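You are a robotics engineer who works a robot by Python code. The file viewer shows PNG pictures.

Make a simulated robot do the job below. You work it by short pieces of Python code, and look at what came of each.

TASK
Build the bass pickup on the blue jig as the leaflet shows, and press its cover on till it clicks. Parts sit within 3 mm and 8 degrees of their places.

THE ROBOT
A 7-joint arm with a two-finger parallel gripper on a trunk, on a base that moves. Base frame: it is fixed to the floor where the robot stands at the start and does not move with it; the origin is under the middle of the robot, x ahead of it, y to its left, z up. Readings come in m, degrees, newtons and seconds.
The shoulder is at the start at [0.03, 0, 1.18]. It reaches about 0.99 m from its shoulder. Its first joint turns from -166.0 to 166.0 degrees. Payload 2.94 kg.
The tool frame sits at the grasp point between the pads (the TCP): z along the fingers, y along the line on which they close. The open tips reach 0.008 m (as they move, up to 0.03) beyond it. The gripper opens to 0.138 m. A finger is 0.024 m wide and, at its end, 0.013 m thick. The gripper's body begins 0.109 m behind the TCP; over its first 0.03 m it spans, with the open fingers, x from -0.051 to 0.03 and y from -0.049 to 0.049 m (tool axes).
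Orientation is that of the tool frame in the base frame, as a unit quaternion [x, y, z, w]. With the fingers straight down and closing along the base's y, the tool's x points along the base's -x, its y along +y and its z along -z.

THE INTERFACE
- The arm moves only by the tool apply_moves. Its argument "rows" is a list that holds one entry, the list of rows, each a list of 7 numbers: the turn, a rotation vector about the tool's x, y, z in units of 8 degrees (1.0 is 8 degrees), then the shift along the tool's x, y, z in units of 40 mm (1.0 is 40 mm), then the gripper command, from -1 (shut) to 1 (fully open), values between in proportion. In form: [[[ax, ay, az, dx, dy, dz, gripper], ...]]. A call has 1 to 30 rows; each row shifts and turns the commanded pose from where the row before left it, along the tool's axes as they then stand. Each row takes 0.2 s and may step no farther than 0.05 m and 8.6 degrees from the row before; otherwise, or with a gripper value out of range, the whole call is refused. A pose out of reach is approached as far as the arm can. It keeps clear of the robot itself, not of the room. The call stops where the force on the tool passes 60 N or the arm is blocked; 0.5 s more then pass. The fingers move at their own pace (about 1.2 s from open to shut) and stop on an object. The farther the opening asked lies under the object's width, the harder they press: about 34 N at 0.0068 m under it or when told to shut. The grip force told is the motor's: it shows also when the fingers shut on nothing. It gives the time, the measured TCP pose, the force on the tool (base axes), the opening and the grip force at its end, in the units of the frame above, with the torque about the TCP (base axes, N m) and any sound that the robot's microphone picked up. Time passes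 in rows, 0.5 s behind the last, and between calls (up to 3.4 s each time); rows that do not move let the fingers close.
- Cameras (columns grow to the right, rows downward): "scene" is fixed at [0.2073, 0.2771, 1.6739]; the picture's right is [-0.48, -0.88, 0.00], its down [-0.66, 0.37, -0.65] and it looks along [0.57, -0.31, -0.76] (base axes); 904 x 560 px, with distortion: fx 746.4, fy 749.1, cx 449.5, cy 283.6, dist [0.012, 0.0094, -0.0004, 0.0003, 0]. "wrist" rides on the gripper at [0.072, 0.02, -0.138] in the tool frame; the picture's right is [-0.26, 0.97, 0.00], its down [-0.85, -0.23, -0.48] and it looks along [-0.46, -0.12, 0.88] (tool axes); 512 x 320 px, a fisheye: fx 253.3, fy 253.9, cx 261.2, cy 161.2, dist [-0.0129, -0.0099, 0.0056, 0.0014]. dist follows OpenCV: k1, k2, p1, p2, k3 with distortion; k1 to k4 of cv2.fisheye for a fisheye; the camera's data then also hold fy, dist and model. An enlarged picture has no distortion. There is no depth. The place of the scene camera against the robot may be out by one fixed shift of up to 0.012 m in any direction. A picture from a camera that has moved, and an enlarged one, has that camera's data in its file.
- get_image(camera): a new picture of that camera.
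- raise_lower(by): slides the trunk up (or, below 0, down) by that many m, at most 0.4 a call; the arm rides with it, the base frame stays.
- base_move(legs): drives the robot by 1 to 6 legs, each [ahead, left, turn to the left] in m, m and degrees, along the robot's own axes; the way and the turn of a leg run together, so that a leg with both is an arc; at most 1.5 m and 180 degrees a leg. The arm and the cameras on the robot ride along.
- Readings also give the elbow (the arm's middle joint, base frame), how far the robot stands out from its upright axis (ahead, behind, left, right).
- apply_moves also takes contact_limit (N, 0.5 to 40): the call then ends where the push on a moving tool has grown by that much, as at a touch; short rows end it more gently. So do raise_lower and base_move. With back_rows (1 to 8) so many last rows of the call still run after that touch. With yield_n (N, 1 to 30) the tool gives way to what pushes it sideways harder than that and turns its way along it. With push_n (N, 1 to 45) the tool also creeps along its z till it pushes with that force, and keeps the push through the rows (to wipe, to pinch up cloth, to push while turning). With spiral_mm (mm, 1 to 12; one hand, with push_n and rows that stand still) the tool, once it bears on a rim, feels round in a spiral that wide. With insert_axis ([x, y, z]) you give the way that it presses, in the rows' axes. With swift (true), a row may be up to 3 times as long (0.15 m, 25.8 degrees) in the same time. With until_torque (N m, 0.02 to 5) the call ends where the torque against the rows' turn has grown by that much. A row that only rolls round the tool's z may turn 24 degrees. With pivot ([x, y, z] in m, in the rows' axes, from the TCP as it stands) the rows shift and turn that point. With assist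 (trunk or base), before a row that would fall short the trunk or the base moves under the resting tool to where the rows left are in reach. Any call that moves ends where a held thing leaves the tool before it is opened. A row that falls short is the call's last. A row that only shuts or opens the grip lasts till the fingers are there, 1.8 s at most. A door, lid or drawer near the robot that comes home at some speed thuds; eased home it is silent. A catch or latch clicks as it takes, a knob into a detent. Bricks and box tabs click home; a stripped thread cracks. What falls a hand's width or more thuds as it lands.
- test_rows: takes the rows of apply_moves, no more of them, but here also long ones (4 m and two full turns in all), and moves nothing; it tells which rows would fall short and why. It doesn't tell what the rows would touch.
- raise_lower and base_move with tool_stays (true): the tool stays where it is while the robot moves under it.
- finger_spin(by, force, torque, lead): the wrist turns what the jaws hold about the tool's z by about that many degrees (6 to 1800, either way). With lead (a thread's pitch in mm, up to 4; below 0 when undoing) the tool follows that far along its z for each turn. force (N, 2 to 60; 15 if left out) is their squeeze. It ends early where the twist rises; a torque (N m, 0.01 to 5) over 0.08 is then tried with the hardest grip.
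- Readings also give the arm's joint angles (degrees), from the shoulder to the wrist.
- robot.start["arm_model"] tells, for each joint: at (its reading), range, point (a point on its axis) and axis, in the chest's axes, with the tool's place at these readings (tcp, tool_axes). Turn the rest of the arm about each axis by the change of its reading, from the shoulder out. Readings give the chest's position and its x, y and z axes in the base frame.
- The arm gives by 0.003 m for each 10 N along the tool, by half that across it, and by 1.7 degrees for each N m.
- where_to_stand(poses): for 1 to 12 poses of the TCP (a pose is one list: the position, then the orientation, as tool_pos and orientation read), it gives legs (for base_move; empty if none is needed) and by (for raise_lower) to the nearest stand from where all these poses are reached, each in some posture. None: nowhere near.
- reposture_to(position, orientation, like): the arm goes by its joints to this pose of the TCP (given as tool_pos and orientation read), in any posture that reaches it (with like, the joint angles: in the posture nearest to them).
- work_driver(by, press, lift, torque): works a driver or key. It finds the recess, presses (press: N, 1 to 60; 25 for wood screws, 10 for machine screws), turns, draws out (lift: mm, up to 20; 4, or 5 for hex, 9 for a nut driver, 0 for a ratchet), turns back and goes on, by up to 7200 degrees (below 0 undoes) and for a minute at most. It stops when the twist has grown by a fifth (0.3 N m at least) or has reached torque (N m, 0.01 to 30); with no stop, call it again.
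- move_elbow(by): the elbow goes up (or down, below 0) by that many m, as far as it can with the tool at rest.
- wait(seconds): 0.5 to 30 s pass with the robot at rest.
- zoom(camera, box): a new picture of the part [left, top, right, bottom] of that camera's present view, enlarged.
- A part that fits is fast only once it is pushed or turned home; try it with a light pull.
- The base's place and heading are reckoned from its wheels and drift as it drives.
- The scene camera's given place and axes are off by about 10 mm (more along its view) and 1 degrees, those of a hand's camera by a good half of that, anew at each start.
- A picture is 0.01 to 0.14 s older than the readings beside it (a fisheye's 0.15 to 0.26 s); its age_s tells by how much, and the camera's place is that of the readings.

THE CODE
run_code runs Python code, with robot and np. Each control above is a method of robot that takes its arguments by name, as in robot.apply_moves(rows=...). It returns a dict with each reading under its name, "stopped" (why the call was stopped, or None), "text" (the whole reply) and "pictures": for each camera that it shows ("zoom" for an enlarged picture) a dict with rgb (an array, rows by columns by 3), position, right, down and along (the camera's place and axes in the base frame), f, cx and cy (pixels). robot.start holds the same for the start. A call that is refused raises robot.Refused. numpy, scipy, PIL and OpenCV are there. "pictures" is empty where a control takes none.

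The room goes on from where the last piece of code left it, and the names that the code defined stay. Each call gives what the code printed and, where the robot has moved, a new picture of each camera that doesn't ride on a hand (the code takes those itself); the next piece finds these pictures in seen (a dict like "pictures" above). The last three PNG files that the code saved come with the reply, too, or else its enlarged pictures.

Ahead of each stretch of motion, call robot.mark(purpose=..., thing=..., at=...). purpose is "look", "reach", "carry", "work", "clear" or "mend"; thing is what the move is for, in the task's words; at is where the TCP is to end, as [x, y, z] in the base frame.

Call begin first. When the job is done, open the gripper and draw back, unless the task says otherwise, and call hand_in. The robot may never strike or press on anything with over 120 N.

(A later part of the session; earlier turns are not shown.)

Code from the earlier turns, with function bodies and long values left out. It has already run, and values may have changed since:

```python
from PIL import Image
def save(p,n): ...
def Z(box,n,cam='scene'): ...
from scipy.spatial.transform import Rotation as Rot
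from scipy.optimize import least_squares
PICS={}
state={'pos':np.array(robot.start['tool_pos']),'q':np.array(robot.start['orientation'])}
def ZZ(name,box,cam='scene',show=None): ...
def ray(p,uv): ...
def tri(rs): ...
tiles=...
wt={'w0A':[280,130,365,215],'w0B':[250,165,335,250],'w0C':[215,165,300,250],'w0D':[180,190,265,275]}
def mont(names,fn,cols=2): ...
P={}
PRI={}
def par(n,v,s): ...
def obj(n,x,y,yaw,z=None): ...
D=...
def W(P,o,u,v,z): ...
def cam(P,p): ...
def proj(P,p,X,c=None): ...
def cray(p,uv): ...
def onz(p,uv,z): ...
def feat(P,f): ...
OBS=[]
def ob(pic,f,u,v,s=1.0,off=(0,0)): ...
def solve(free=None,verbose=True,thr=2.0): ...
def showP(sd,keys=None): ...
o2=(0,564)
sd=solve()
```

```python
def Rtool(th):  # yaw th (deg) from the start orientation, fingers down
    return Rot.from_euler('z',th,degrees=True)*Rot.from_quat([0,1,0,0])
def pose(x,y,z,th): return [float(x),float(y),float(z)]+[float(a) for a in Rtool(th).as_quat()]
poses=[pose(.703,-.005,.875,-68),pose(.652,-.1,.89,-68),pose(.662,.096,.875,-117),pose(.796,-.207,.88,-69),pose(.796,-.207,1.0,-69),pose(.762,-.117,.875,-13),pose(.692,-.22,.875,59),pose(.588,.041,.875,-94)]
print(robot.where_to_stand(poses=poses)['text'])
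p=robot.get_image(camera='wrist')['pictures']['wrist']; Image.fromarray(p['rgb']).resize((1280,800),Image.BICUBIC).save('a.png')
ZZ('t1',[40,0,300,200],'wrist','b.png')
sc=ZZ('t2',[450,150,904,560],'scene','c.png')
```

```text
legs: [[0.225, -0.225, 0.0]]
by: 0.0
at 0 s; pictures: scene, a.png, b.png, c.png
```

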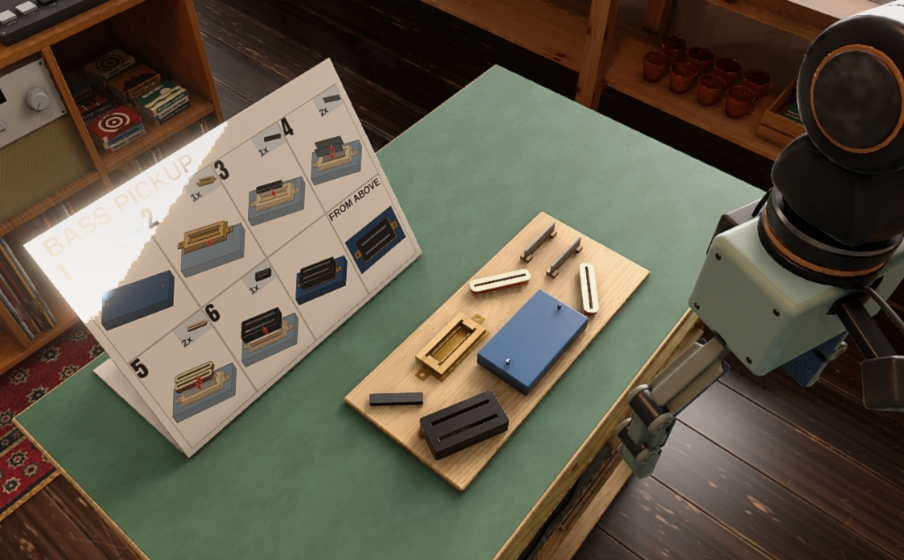

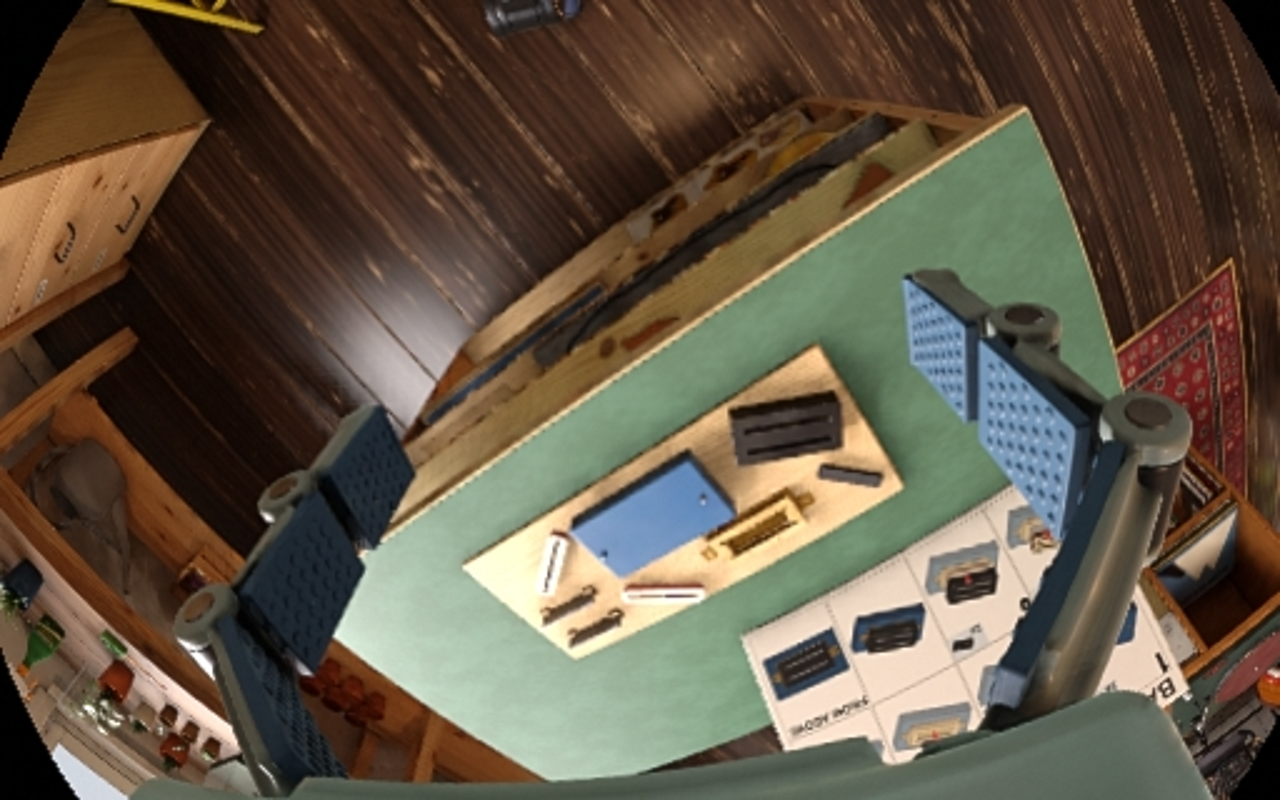

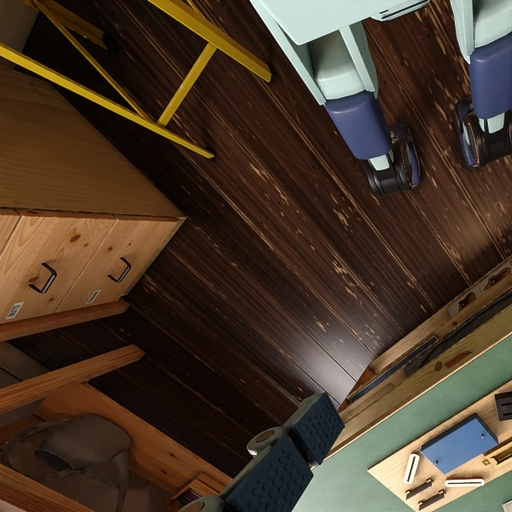

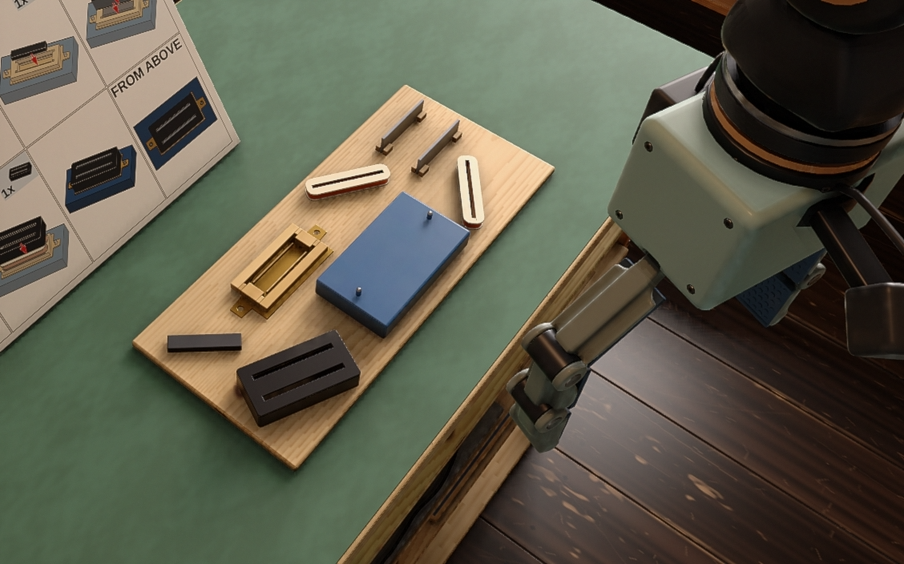

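```python
A=np.array([np.cos(P['brd_a']),np.sin(P['brd_a'])]);V=np.array([-A[1],A[0]])
def uv_(X): return np.array([X[:2]@A,X[:2]@V,X[2]])
zt=P['zb']-0.01
for n,pic,uv,z in [('edge','t2',(340,560),zt),('edge','t2',(608,218),zt),('ladder','t1',(268,80),0),('ladder','t1',(213,157),0),('cab','t1',(186,218),0),('shelf','t1',(143,355),0),('benchfoot','t1',(372,358),0),('benchfoot','t1',(510,256),0),('foot','t1',(395,193),0),('leaf','t2',(240,143),zt),('leaf','t2',(0,352),zt)]:
    X=onz(pic,uv,z); print(n,X,uv_(X))
for o in ['jig','base','cov','mag','c1','c2','bl1','bl2']: print(o,uv_(W(P,o,0,0,0)))
ZZ('t3',[0,30,452,480],'scene','a.png')
```

```text
edge [0.4391 0.0874 0.8552] [0.0794 0.4406 0.8552]
edge [ 0.6048 -0.3329  0.8552] [0.5312 0.4409 0.8552]
ladder [-0.3217 -0.499   0.    ] [ 0.3466 -0.482   0.    ]
ladder [-0.194  -0.8092  0.    ] [ 0.682  -0.4768  0.    ]
cab [-0.056  -1.0388  0.    ] [ 0.9462 -0.4324  0.    ]
shelf [ 0.3838 -1.6486  0.    ] [ 1.6747 -0.2463  0.    ]
benchfoot [ 0.6944 -0.5603  0.    ] [0.7756 0.4411 0.    ]
benchfoot [0.4173 0.1877 0.    ] [-0.0219  0.4571  0.    ]
foot [ 0.0832 -0.2022  0.    ] [0.2186 0.0034 0.    ]
leaf [ 0.8739 -0.0517  0.8552] [0.368  0.7944 0.8552]
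leaf [0.7506 0.2604 0.8552] [0.0325 0.7939 0.8552]
jig [0.3323 0.5698 0.8652]
base [0.2618 0.6522 0.8652]
cov [0.177  0.5622 0.8652]
mag [0.1532 0.6514 0.8652]
c1 [0.3881 0.666  0.8652]
c2 [0.458  0.5632 0.8652]
bl1 [0.4838 0.6656 0.8652]
bl2 [0.4835 0.6199 0.8652]
at 0 s; pictures: a.png
```

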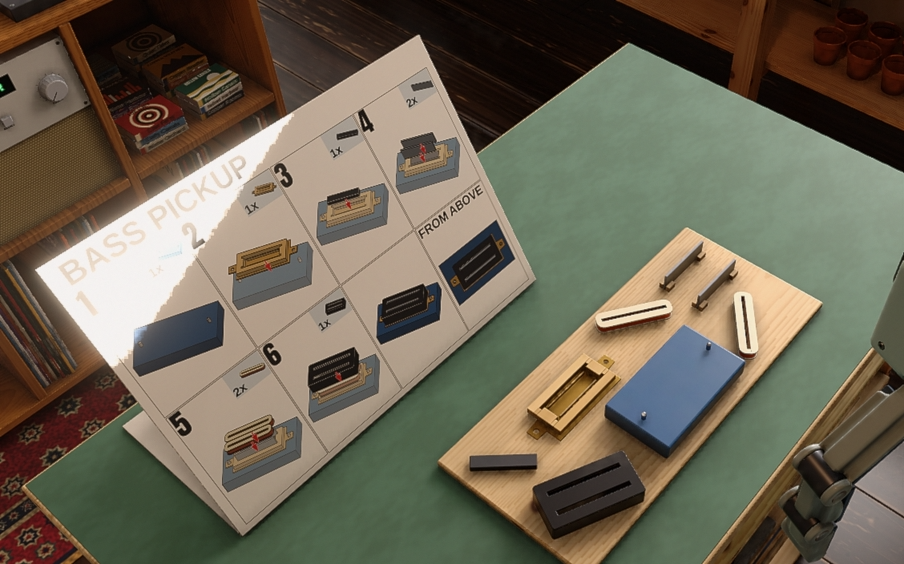

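```python
for n in PICS:
    if n.startswith('w0'): PICS[n]['view']='v0'
LOG=[]
def upd(r):
    state['pos']=np.array(r['tool_pos']);state['q']=np.array(r['orientation']);state['r']=r;LOG.append({k:v for k,v in r.items() if k!='pictures'}); return r
d=np.array([0.2047-0.0034,-0.2741+0.0018]);h=np.radians(21.4)/2
leg=np.array([[np.cos(h),np.sin(h)],[-np.sin(h),np.cos(h)]])@d/(np.sin(h)/h); print(leg)
robot.mark(purpose='reach',thing='baseplate of the bass pickup',at=[0.535,-0.162,1.216])
r=upd(robot.base_move(legs=[[float(leg[0]),float(leg[1]),21.4]])); print(r['text'])
p=robot.get_image(camera='wrist')['pictures']['wrist']; Image.fromarray(p['rgb']).resize((1024,640),Image.BICUBIC).save('a.png')
```

```text
[ 0.1481 -0.3067]
time_s: 4.0
tool_pos: [0.5336, -0.1597, 1.2146]
orientation: [-0.186, 0.982, 0.0, -0.001]
force: [-0.1, 0.4, -0.3]
moment: [-0.02, -0.02, 0.0]
gripper_width: 0.1378
gripper_force: 0.1
joint angles: [-13.5, -9.5, -14.6, 113.6, -2.5, 75.7, -0.4]
elbow: [0.2092, -0.2826, 1.5419]
trunk travel left (down, up): [-0.4, 0.053]
robot x, y, heading: [0.1998, -0.2697, 21.3]
stands out: [0.404, 0.283, 0.283, 0.283]
chest position: [0.198, -0.2707, 1.1801]
chest axes: [[0.9312, 0.3646, 0.0001], [-0.3646, 0.9312, -0.0003], [-0.0002, 0.0002, 1.0]]
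at 4 s; pictures: scene, a.png
```

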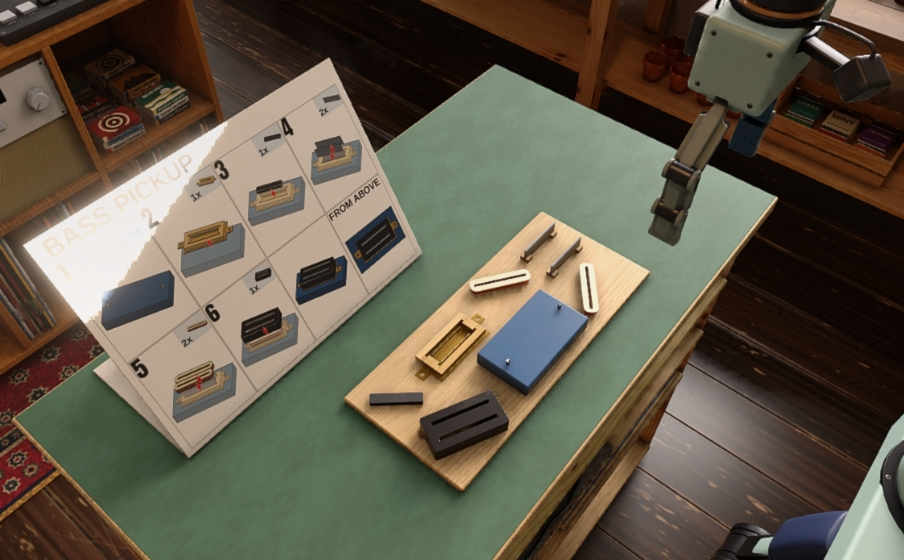

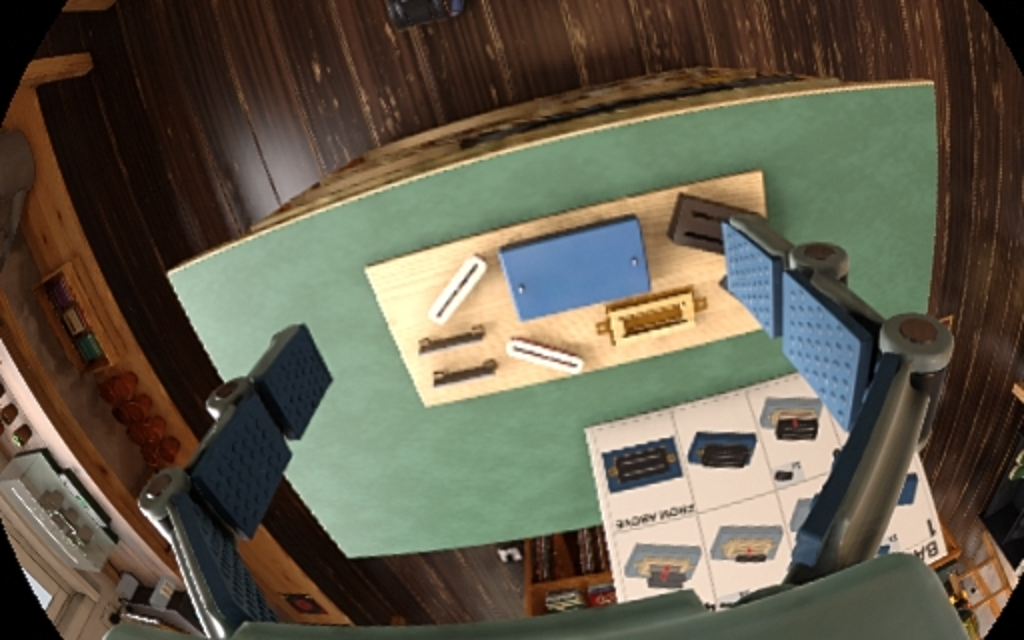

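```python
wt={'w1A':[295,75,385,165],'w1B':[275,105,365,195],'w1C':[240,95,330,185],'w1D':[195,115,295,215]}
for k,b in wt.items():
    p=ZZ(k,b,'wrist'); p['view']='v1'
mont(list(wt),'a.png')
p=ZZ('s1g',[620,0,904,260],'scene','b.png'); print({k:v for k,v in p.items() if k!='rgb'})
print({k:v for k,v in PICS['w1A'].items() if k!='rgb'})
```

```text
{'position': array([0.2073, 0.2771, 1.6739]), 'right': array([-0.4842, -0.875 ,  0.    ]), 'down': array([-0.6649,  0.368 , -0.65  ]), 'along': array([ 0.5687, -0.3147, -0.7599]), 'f': 1629.8, 'cx': -84.6, 'cy': 614.9, 'age_s': 0.104, 'cam': 'scene', 'tpos': array([ 0.5336, -0.1597,  1.2146]), 'tq': array([-0.186,  0.982,  0.   , -0.001]), 'box': [620, 0, 904, 260]}
{'position': array([ 0.4587, -0.1676,  1.3529]), 'right': array([-0.1075,  0.9942, -0.0006]), 'down': array([0.8749, 0.0949, 0.4749]), 'along': array([ 0.4722,  0.0505, -0.88  ]), 'f': 1202.5, 'cx': -161.7, 'cy': 479.9, 'age_s': 0.182, 'cam': 'wrist', 'tpos': array([ 0.5336, -0.1597,  1.2146]), 'tq': array([-0.186,  0.982,  0.   , -0.001]), 'box': [295, 75, 385, 165], 'view': 'v1'}
at 4 s; pictures: a.png, b.png
```

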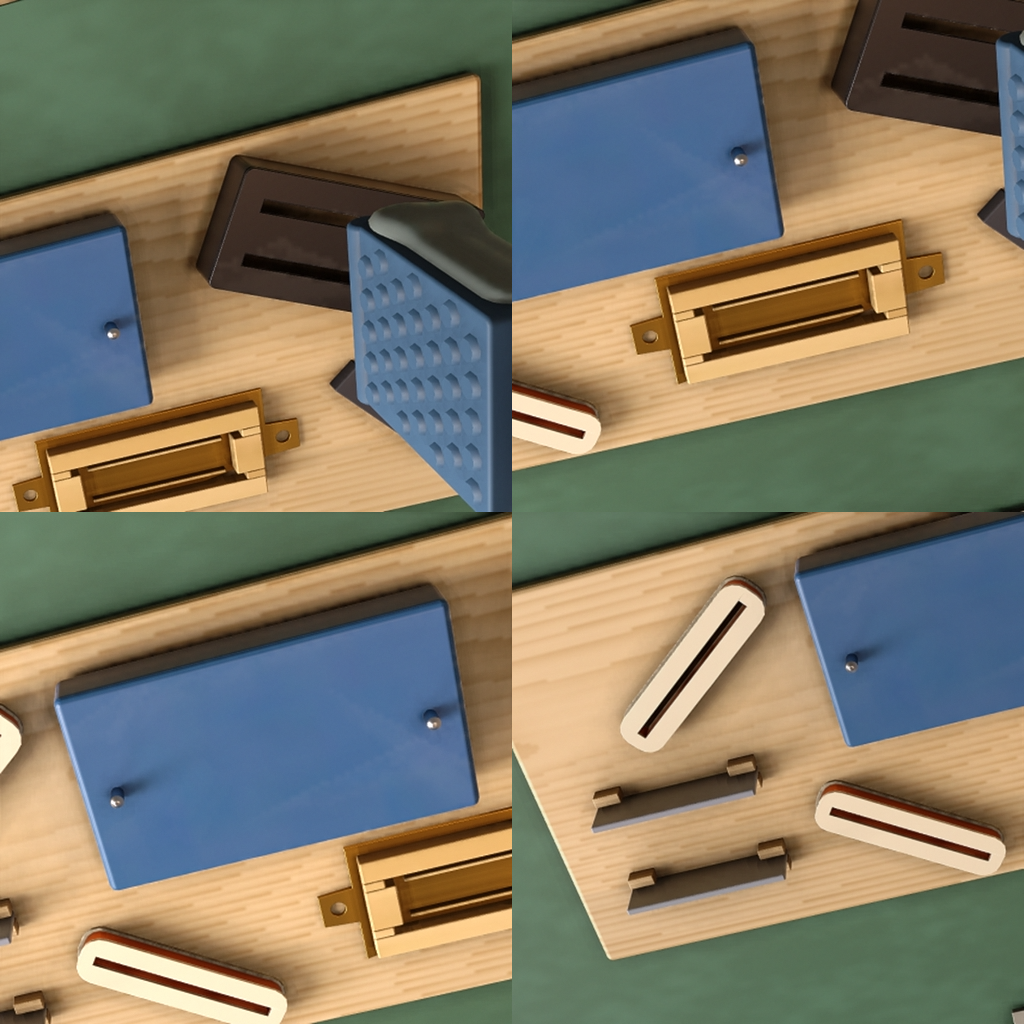

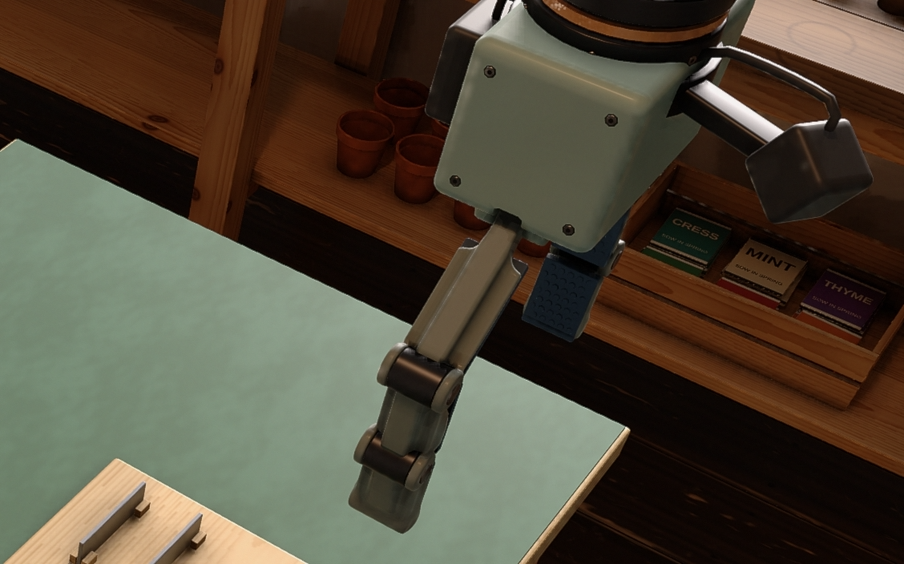

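```python
def view(g,st=0.0002,sr=0.03):
    for i in 'xyz': par(g+'_t'+i,0,st); par(g+'_r'+i,0,np.radians(sr))
view('v0',0.0003,0.04)
for k in ['v0_tx','v0_ty']: par(k,0,0.008)
par('v0_rz',0,np.radians(1.0))
view('v1')
for i in 'xy': PRI['sc_t'+i]=(0,0.012)
PRI['sc_rz']=(0,np.radians(1.2))
o10=(512,0);o01=(0,512);o11=(512,512)
for f,u,v in [(('hole',-1),926,271),(('hole',1),650,337),(('tab',-1,1),944,283),(('tab',-1,-1),942,253),(('tab',1,1),637,355),(('tab',1,-1),630,326),(('pl',-1,-1),902,220),(('pl',1,-1),656,278),(('fr',-1,1),909,333),(('fr',1,1),689,383),(('pin',-1),740,160)]: ob('w1B',f,u,v,1,o10)
for f,u,v in [((1,-1,1),264,200),((1,-1,-1),261,212),((1,1,-1),246,254),((1,1,1),243,267)]: ob('w1A',('slot',)+f,u,v)
ob('w1C',('pin',-1),433,723,1,o01);ob('w1C',('pin',1),117,801,1,o01)
for f,u,v in [((1,1),114,891),((1,-1),54,701),((-1,1),479,804),((-1,-1),446,599)]: ob('w1C',('jigc',)+f,u,v,2,o01)
for f,u,v in [((-1,-1),991,853),((-1,1),989,862),((1,-1),832,807),((1,1),829,815)]: ob('w1D',('c1',)+f,u,v,1,o11)
for f,u,v in [((-1,-1),739,601),((-1,1),747,607),((1,-1),638,733),((1,1),645,739)]: ob('w1D',('c2',)+f,u,v,1,o11)
ob('w1D',('bl2',1,0,1),593,830,1.5,o11);ob('w1D',('bl2',-1,0,1),757,790,1.5,o11);ob('w1D',('bl1',1,0,1),628,911,1.5,o11);ob('w1D',('bl1',-1,0,1),786,873,1.5,o11)
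ob('w1D',('brd',1,1),609,961,3,o11);ob('w1A',('brd',-1,-1),479,73,3)
sd=solve(); showP(sd)
ZZ('f1a',[340,90,440,190],'wrist');ZZ('f1b',[90,140,190,240],'wrist'); mont(['f1b','f1a'],'a.png')
ZZ('f1s',[620,150,770,250],'scene','b.png')
```

```text
rms 1.0041662226014265
   w0B ('tab', 1, -1) [0.5 3. ]
   w0B ('fr', 1, 1) [ 2.5 -0.9]
   w1D ('bl1', -1, 0, 1) [-0.6  3.6]
sc_tx=0.41(6.05)  sc_rx=-0.56(0.17)  wc_tx=0.80(3.78)  wc_rx=-0.09(0.15)  sc_ty=14.42(8.16)  sc_ry=1.05(0.14)  wc_ty=-1.79(3.99)  wc_ry=0.09(0.17)  sc_tz=-0.45(5.64)  sc_rz=-0.31(0.37)  wc_tz=-0.08(3.73)  wc_rz=-0.11(0.37)  zb=869.48(9.65)  jig_x=643.39(5.02)  jig_y=-93.70(4.29)  jig_a=-68.58(0.38)  base_x=693.74(5.62)  base_y=0.99(4.73)  base_a=-68.51(0.38)  cov_x=580.76(4.58)  cov_y=46.53(4.88)  cov_a=-93.87(0.39)  mag_x=653.96(5.33)  mag_y=100.63(5.46)  mag_a=-116.57(0.45)  c1_x=752.54(6.28)  c1_y=-110.72(4.55)  c1_a=-102.73(0.43)  c2_x=683.23(5.48)  c2_y=-212.40(4.76)  c2_a=-30.76(0.40)  bl1_x=786.35(6.76)  bl1_y=-198.98(4.91)  bl1_a=-68.67(0.53)  bl2_x=744.35(6.23)  bl2_y=-215.26(4.91)  bl2_a=-68.80(0.51)  brd_x=678.87(5.43)  brd_y=-78.39(4.46)  brd_a=-68.60(0.39)  jigH=21.26(0.92)  jigL=139.06(2.31)  jigW=79.39(1.36)  pinD=114.67(1.87)  pinH=9.88(0.46)  plT=0.28(0.65)  tabL=128.85(2.09)  tabW=13.77(0.30)  plL=100.36(1.65)  plW=51.67(0.89)  frL=91.89(1.50)  frW=43.88(0.74)  frH=8.35(0.67)  covH=20.81(0.89)  slL=76.91(1.24)  slW=5.34(0.17)  slD=21.99(0.38)  magL=65.82(1.08)  magW=13.17(0.38)  magH=7.80(0.53)  coH=9.46(0.70)  csL=75.85(1.24)  csW=4.15(0.16)  blL=73.45(1.27)  blH=21.67(0.66)  blT=3.00(20.00)  brL=429.63(7.04)  brW=188.88(3.12)  ebW=17.54(0.37)  ebU=34.09(0.57)  v0_tx=-2.01(3.17)  v0_rx=-0.00(0.04)  v0_ty=5.62(3.39)  v0_ry=0.00(0.04)  v0_tz=-0.06(0.29)  v0_rz=-0.09(0.08)  v1_tx=0.00(0.20)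  v1_rx=0.00(0.03)  v1_ty=-0.01(0.20)  v1_ry=0.00(0.03)  v1_tz=0.03(0.20)  v1_rz=0.00(0.03)
at 4 s; pictures: a.png, b.png
```

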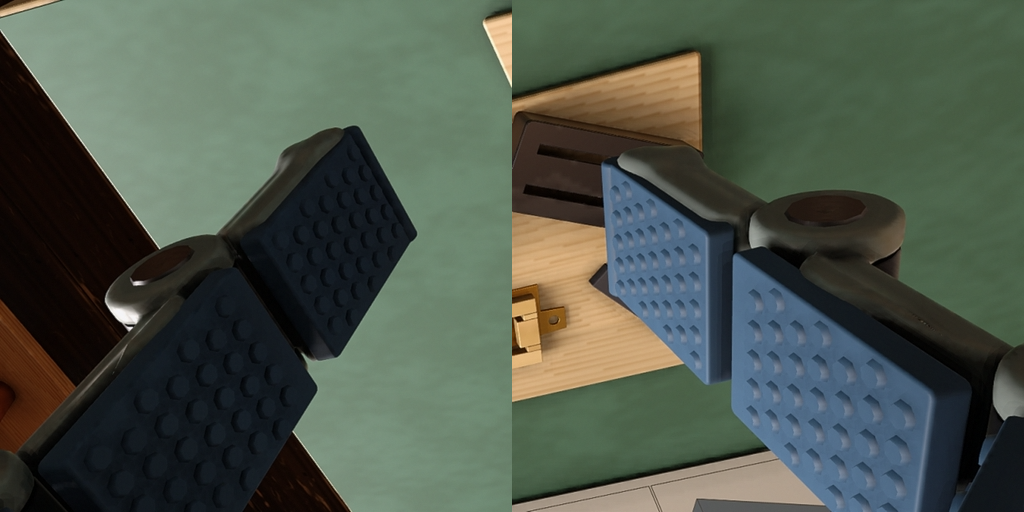

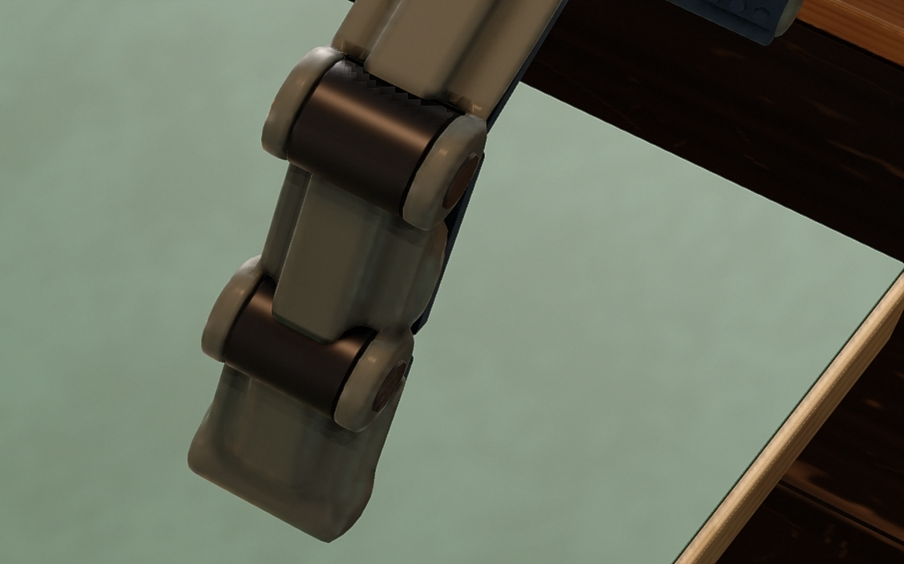

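```python
def G(w): return float(np.clip(2*w/0.138-1,-1,1))
state['g']=1.0
def cur():
    return state['pos'].copy(),Rot.from_quat(state['q'])
def yaw_of(R):
    y=R.as_matrix()[:,1]; return np.degrees(np.arctan2(y[1],y[0]))-90
def rows_from(poses,gs,start=None):
    p,R=start or cur(); rows=[]
    for (p2,R2),g in zip(poses,gs):
        d=R.inv().apply(np.asarray(p2)-p); w=(R.inv()*R2).as_rotvec(degrees=True)
        rows.append([float(x) for x in list(w/8)+list(d/0.04)+[g]]); p,R=np.asarray(p2),R2
    return rows
def line(p2,R2,g=None,step=0.035,rstep=7.5,start=None,ease=True,n=None):
    p,R=start or cur(); p2=np.asarray(p2,float); w=(R.inv()*R2).as_rotvec()
    n=n or max(1,int(np.ceil(max(np.linalg.norm(p2-p)/step,np.degrees(np.linalg.norm(w))/rstep))))
    return [(p+(p2-p)*t,R*Rot.from_rotvec(w*t)) for t in np.arange(1,n+1)/n]
def go(poses,g=None,hold=0,start=None,quiet=False,**kw):
    g=state['g'] if g is None else g
    gs=list(g) if np.ndim(g) else [g]*len(poses)
    rows=rows_from(poses,gs,start)+[[0.]*6+[gs[-1]]]*hold
    r=upd(robot.apply_moves(rows=[rows],**kw)); state['g']=gs[-1]; state['cmd']=poses[-1]
    p,R=cur()
    print('t',r['time_s'],'stop:',r['stopped'],'pos',p,'err mm',(p-poses[-1][0])*1000,'rot err',(R*poses[-1][1].inv()).as_rotvec(degrees=True).round(2),'F',r['force'],'M',r['moment'],'w',r['gripper_width'],r['gripper_force'])
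    ex=[l for l in r['text'].split('\n') if l.split(':')[0] not in ('time_s','tool_pos','orientation','force','moment','gripper_width','gripper_force','joint angles','elbow','trunk travel left (down, up)','robot x, y, heading','stands out','chest position','chest axes')]
    if ex: print('   ',ex)
    return r
def wfull(fn='a.png',k=2):
    p=robot.get_image(camera='wrist')['pictures']['wrist']; Image.fromarray(p['rgb']).resize((512*k,320*k),Image.BICUBIC).save(fn); return p
hov=np.array([0.6937,0.001,0.96])
path=line(hov,Rtool(111.5),n=13)
print(robot.test_rows(rows=[rows_from(path,[G(.052)]*13)])['text'])
robot.mark(purpose='reach',thing='baseplate',at=[0.694,0.001,0.90])
r=go(path[:8],G(0.052)); print(r['joint angles'])
wfull()
```

```text
every row is in reach
t 6.1 stop: None pos [ 0.6327 -0.0606  1.056 ] err mm [ 0.5769  0.2077 -1.9231] rot err [-0.02  0.21  0.22] F [-0.5, -0.9, -0.6] M [0.02, 0.0, -0.01] w 0.052 0.0
    ["joints allow a turn about the tool's z of: [270.0, -130.0]"]
[-12.7, 19.7, -9.4, 106.9, 3.9, 54.1, -54.1]
at 6 s; pictures: scene, a.png
```

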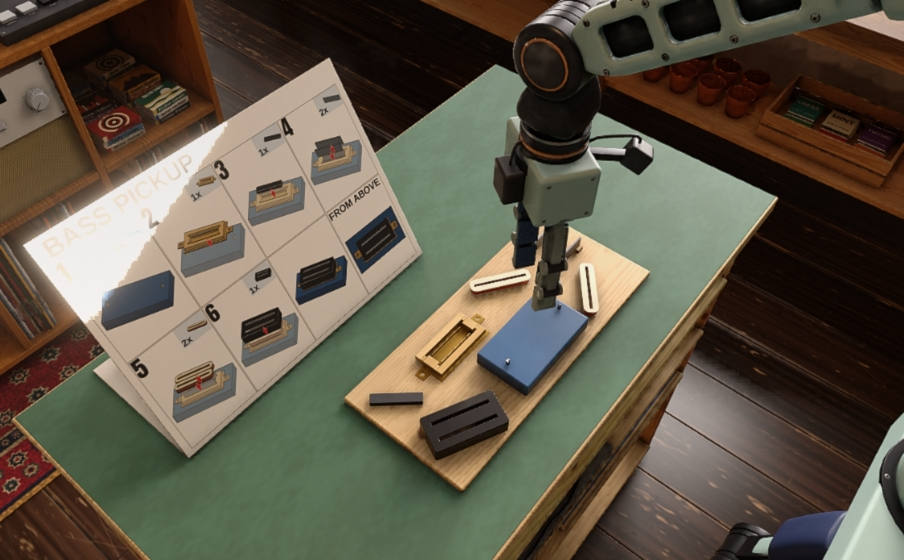

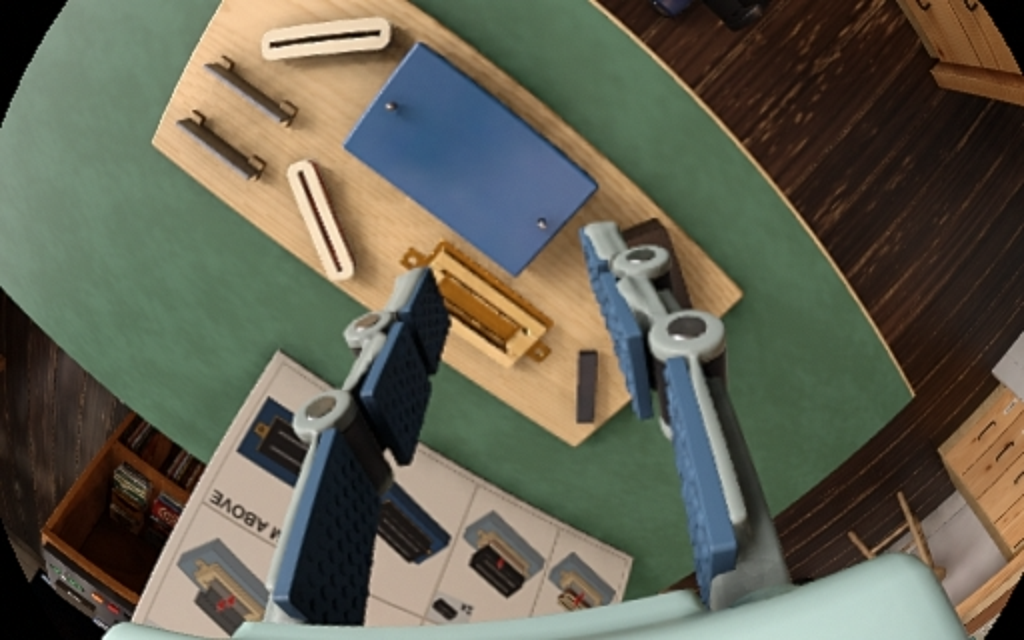

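```python
p0=PICS['w1A']; 
# nominal camera-in-tool, from the start picture (tool pose known exactly there)
pw=PICS['w0A']; T0=Rot.from_quat([0,1,0,0]).as_matrix()
RC=T0.T@np.array([pw['right'],pw['down'],pw['along']]).T; tC=T0.T@(pw['position']-pw['tpos']); print(RC,tC)
def toolpose(p):
    Rc=np.array([p['right'],p['down'],p['along']]).T
    R=Rot.from_matrix(Rc@RC.T); return np.array(p['position'])-R.apply(tC),R
def fish(p,X):
    o,R=cam(P,dict(p,cam='wrist',tq=state['q'])); d=(np.asarray(X)-o)@R
    r=np.hypot(d[0],d[1]);th=np.arctan2(r,d[2]);k=p['dist'];td=th*(1+k[0]*th**2+k[1]*th**4+k[2]*th**6+k[3]*th**8)
    return np.array([p['f']*td*d[0]/r+p['cx'],p['fy']*td*d[1]/r+p['cy']])
def WZ(name,X,half=45,v=None):
    p=robot.get_image(camera='wrist')['pictures']['wrist']; c=fish(p,X)
    c=np.clip(c,half,[512-half,320-half])
    q=ZZ(name,[c[0]-half,c[1]-half,c[0]+half,c[1]+half],'wrist'); q['view']=v; return q
def SZ(name,X,half=75):
    p=dict(robot.start['pictures']['scene'],cam='scene'); c=proj(P,p,X); hh=half*0.624
    return ZZ(name,[c[0]-half,c[1]-hh,c[0]+half,c[1]+hh],'scene')
view('v2')
WZ('w2A',W(P,'base',0,0,0),50,'v2');WZ('w2B',W(P,'jig',0,0,0.02),68,'v2');WZ('w2C',W(P,'c1',0.02,0,0),55,'v2');WZ('w2D',W(P,'c2',0.02,0.02,0),60,'v2')
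mont(['w2A','w2B','w2C','w2D'],'a.png')
print(toolpose(PICS['w2A'])[0],toolpose(PICS['w2A'])[1].as_quat(),state['pos'],state['q'])
tp,tR=cur()
WZ('f2a',tp+tR.apply([0,0.026,0.01]),43);WZ('f2b',tp+tR.apply([0,-0.026,0.01]),43);mont(['f2b','f2a'],'b.png')
SZ('f2s',tp+[0,0,-0.01]); save(PICS['f2s'],'c.png')
```

```text
[[-0.2616 -0.8488 -0.4595]
 [ 0.9652 -0.2302 -0.1242]
 [-0.0005 -0.476   0.8795]] [ 0.0719  0.0188 -0.1379]
[ 0.6317 -0.0625  1.0564] [-0.6222  0.7828  0.0007 -0.0027] [ 0.6327 -0.0606  1.056 ] [-0.623  0.782  0.001 -0.002]
at 6 s; pictures: a.png, b.png, c.png
```

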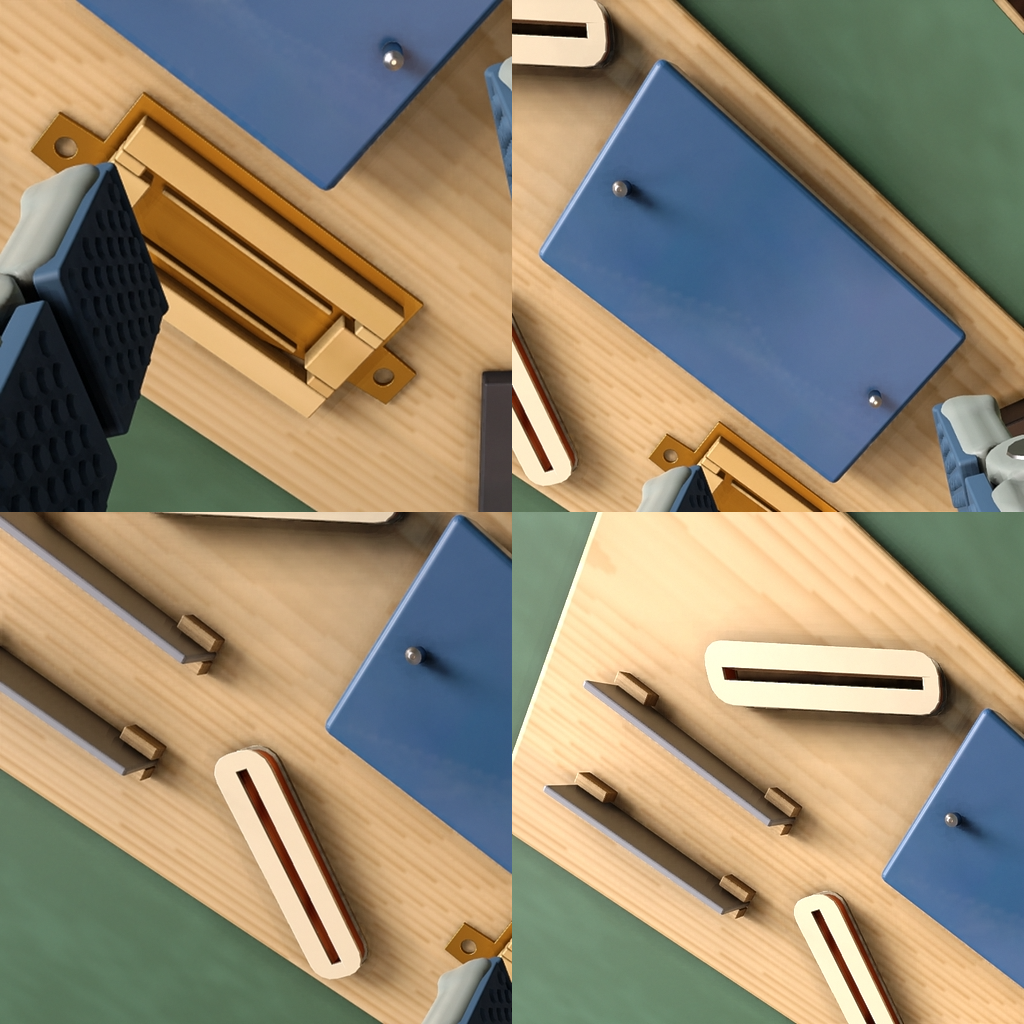

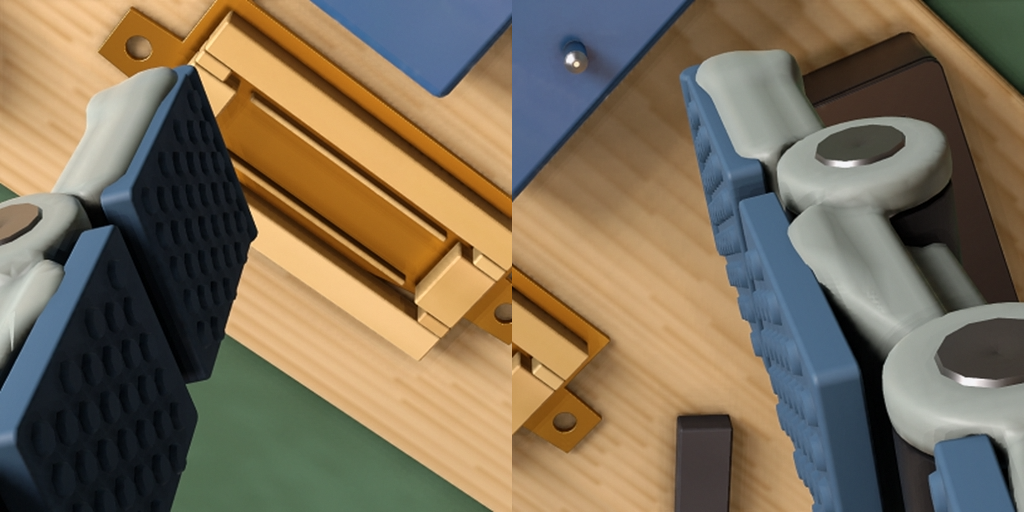

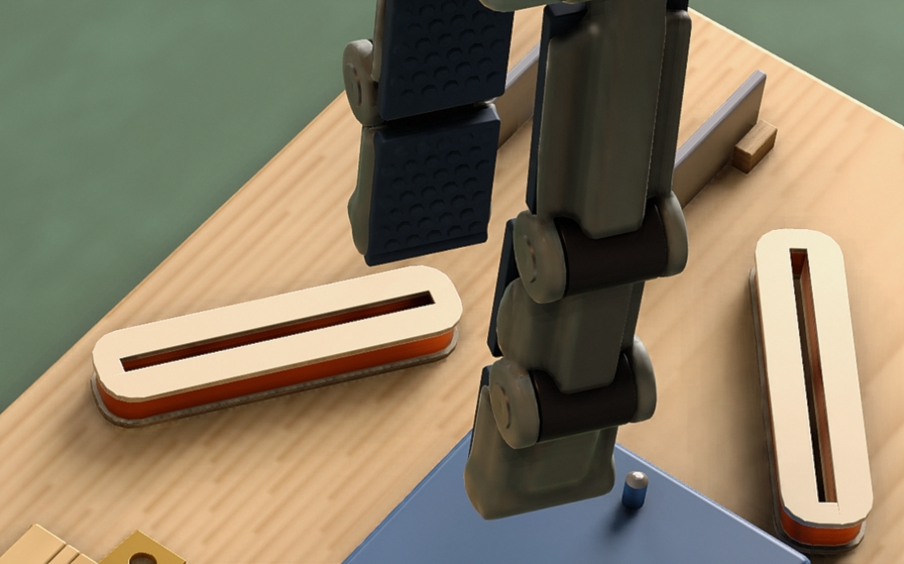

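```python
print({c:{k:v for k,v in p.items() if k!='rgb'} for c,p in state['r']['pictures'].items()})
print({k:v for k,v in PICS['w2A'].items() if k!='rgb'})
print(state['cmd'][0],state['cmd'][1].as_quat())
for f,u,v in [(('hole',-1),384,376),(('hole',1),66,147),(('tab',-1,1),387,404),(('tab',-1,-1),416,373),(('tab',1,1),31,149),(('tab',1,-1),60,111),(('pl',-1,-1),424,302),(('pl',1,-1),144,92),(('fr',-1,1),309,418),(('pin',-1),393,60),(('eb',-1,1),305,365)]: ob('w2A',f,u,v,1.2)
ob('w2B',('pin',-1),875,400,1,o10);ob('w2B',('pin',1),619,188,1,o10)
for f,u,v in [((1,1),538,254),((1,-1),662,57),((-1,1),834,484),((-1,-1),967,338)]: ob('w2B',('jigc',)+f,u,v,2,o10)
for f,u,v in [((-1,-1),341,961),((-1,1),332,964),((1,-1),246,769),((1,1),236,772)]: ob('w2C',('c1',)+f,u,v,1,o01)
ob('w2C',('pin',1),413,655,1,o01)
for f,u,v in [((-1,-1),923,678),((-1,1),923,690),((1,-1),722,667),((1,1),724,680)]: ob('w2D',('c2',)+f,u,v,1,o11)
ob('w2D',('bl2',1,0,1),585,684,1.5,o11);ob('w2D',('bl2',-1,0,1),773,825,1.5,o11);ob('w2D',('bl1',1,0,1),546,788,1.5,o11);ob('w2D',('bl1',-1,0,1),727,912,1.5,o11)
for g in ['v1','v2']:
    for i in 'xyz': PRI[g+'_t'+i]=(0,0.0005);PRI[g+'_r'+i]=(0,np.radians(0.08))
sd=solve(); showP(sd)
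```

```text
{}
{'position': array([ 0.5979, -0.128 ,  1.1946]), 'right': array([-0.8813,  0.4726,  0.0038]), 'down': array([0.4183, 0.776 , 0.4721]), 'along': array([ 0.2202,  0.4176, -0.8815]), 'f': 1249.9, 'cx': 342.0, 'cy': 301.7, 'age_s': 0.167, 'cam': 'wrist', 'tpos': array([ 0.6327, -0.0606,  1.056 ]), 'tq': array([-0.623,  0.782,  0.001, -0.002]), 'box': [np.float64(194.79737265659338), np.float64(102.5012170893726), np.float64(294.7973726565934), np.float64(202.5012170893726)], 'view': 'v2'}
[ 0.6321 -0.0608  1.0579] [-0.6216  0.7833  0.     -0.0004]
rms 1.0064841543551453
   w0B ('tab', 1, -1) [0.4 3. ]
   w0B ('fr', 1, 1) [ 2.4 -0.9]
   w1D ('bl1', -1, 0, 1) [-0.1  3.4]
sc_tx=7.56(3.18)  sc_rx=-0.41(0.13)  wc_tx=-6.65(1.70)  wc_rx=-0.16(0.11)  sc_ty=13.17(3.12)  sc_ry=0.92(0.13)  wc_ty=0.93(1.67)  wc_ry=-0.14(0.11)  sc_tz=-1.54(4.35)  sc_rz=-0.16(0.37)  wc_tz=-0.33(3.63)  wc_rz=-0.03(0.36)  zb=876.43(4.45)  jig_x=649.12(1.65)  jig_y=-88.25(1.65)  jig_a=-68.50(0.38)  base_x=699.03(1.83)  base_y=5.68(1.79)  base_a=-68.40(0.38)  cov_x=586.95(1.51)  cov_y=50.45(1.36)  cov_a=-93.77(0.39)  mag_x=659.37(1.93)  mag_y=104.26(1.70)  mag_a=-116.53(0.44)  c1_x=757.47(2.14)  c1_y=-104.75(2.18)  c1_a=-102.67(0.41)  c2_x=688.81(2.08)  c2_y=-205.42(2.10)  c2_a=-30.68(0.39)  bl1_x=790.87(2.49)  bl1_y=-191.94(2.55)  bl1_a=-68.44(0.51)  bl2_x=749.39(2.34)  bl2_y=-208.15(2.40)  bl2_a=-68.59(0.49)  brd_x=684.30(1.86)  brd_y=-72.79(1.85)  brd_a=-68.49(0.39)  jigH=20.84(0.77)  jigL=137.68(0.87)  jigW=78.56(0.61)  pinD=113.52(0.66)  pinH=9.71(0.42)  plT=0.13(0.61)  tabL=127.56(0.73)  tabW=13.72(0.20)  plL=99.33(0.61)  plW=51.40(0.42)  frL=91.03(0.55)  frW=43.54(0.34)  frH=8.10(0.62)  covH=20.25(0.75)  slL=76.13(0.45)  slW=5.30(0.15)  slD=21.81(0.20)  magL=65.23(0.45)  magW=13.08(0.32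)  magH=7.63(0.51)  coH=9.23(0.62)  csL=75.10(0.44)  csW=4.06(0.13)  blL=72.90(0.51)  blH=21.35(0.59)  blT=3.00(20.00)  brL=425.02(2.50)  brW=187.19(1.37)  ebW=17.37(0.26)  ebU=33.72(0.22)  v0_tx=-1.78(1.62)  v0_rx=0.00(0.04)  v0_ty=5.96(1.85)  v0_ry=0.01(0.04)  v0_tz=-0.06(0.29)  v0_rz=0.12(0.12)  v1_tx=0.11(0.50)  v1_rx=-0.04(0.07)  v1_ty=-0.09(0.50)  v1_ry=-0.05(0.07)  v1_tz=0.31(0.46)  v1_rz=0.16(0.10)  v2_tx=-0.11(0.50)  v2_rx=0.01(0.07)  v2_ty=0.04(0.50)  v2_ry=0.05(0.08)  v2_tz=-0.12(0.50)  v2_rz=-0.16(0.10)
at 6 s; pictures: none, as the robot has not moved
```

```python
hov=np.array([P['base_x'],P['base_y'],0.95])
r=go(line(hov,Rtool(111.55),n=5),hold=1)
```

```text
t 7.7 stop: None pos [0.7018 0.0066 0.9528] err mm [2.7746 0.9195 2.8   ] rot err [ 0.22 -0.29 -0.11] F [0.1, 0.6, 0.3] M [-0.02, -0.01, 0.02] w 0.052 0.0
    ["joints allow a turn about the tool's z of: [290.0, -130.0]"]
at 8 s; pictures: scene
```

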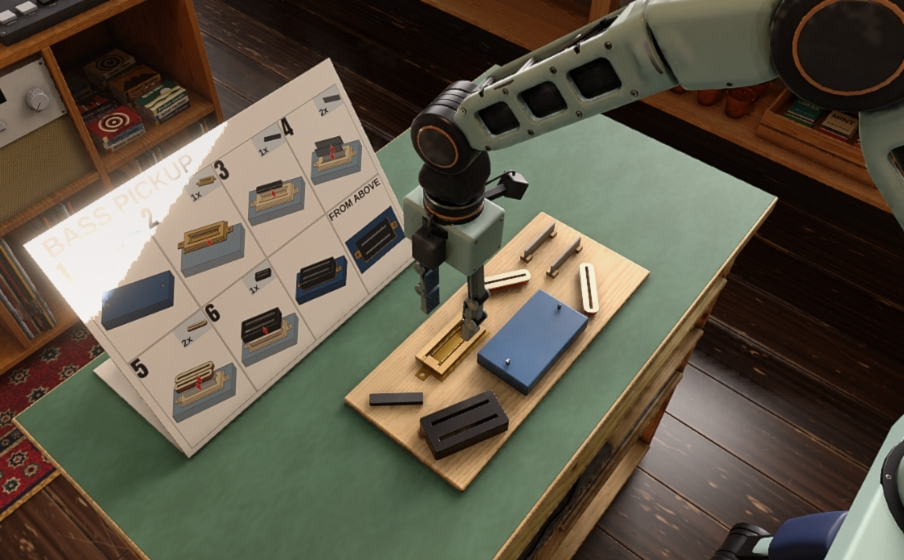

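```python
view('v3',0.0005,0.08)
WZ('w3A',W(P,'base',0.035,0,0),55,'v3');WZ('w3B',W(P,'base',-0.035,0,0),50,'v3');WZ('w3C',W(P,'jig',-0.03,0.01,0.02),60,'v3');WZ('w3D',W(P,'c1',0,0,0),60,'v3')
mont(['w3A','w3B','w3C','w3D'],'a.png')
print(toolpose(PICS['w3A'])[0],toolpose(PICS['w3A'])[1].as_quat(),state['pos'],state['q'])
wfull('b.png')
tp,tR=cur();SZ('f3s',tp+[0,0,-0.045],85); save(PICS['f3s'],'c.png')
```

```text
[0.6998 0.0076 0.9532] [ 0.8259 -0.5638  0.0011 -0.0041] [0.7018 0.0066 0.9528] [ 0.826 -0.563  0.001 -0.003]
at 8 s; pictures: a.png, b.png, c.png
```

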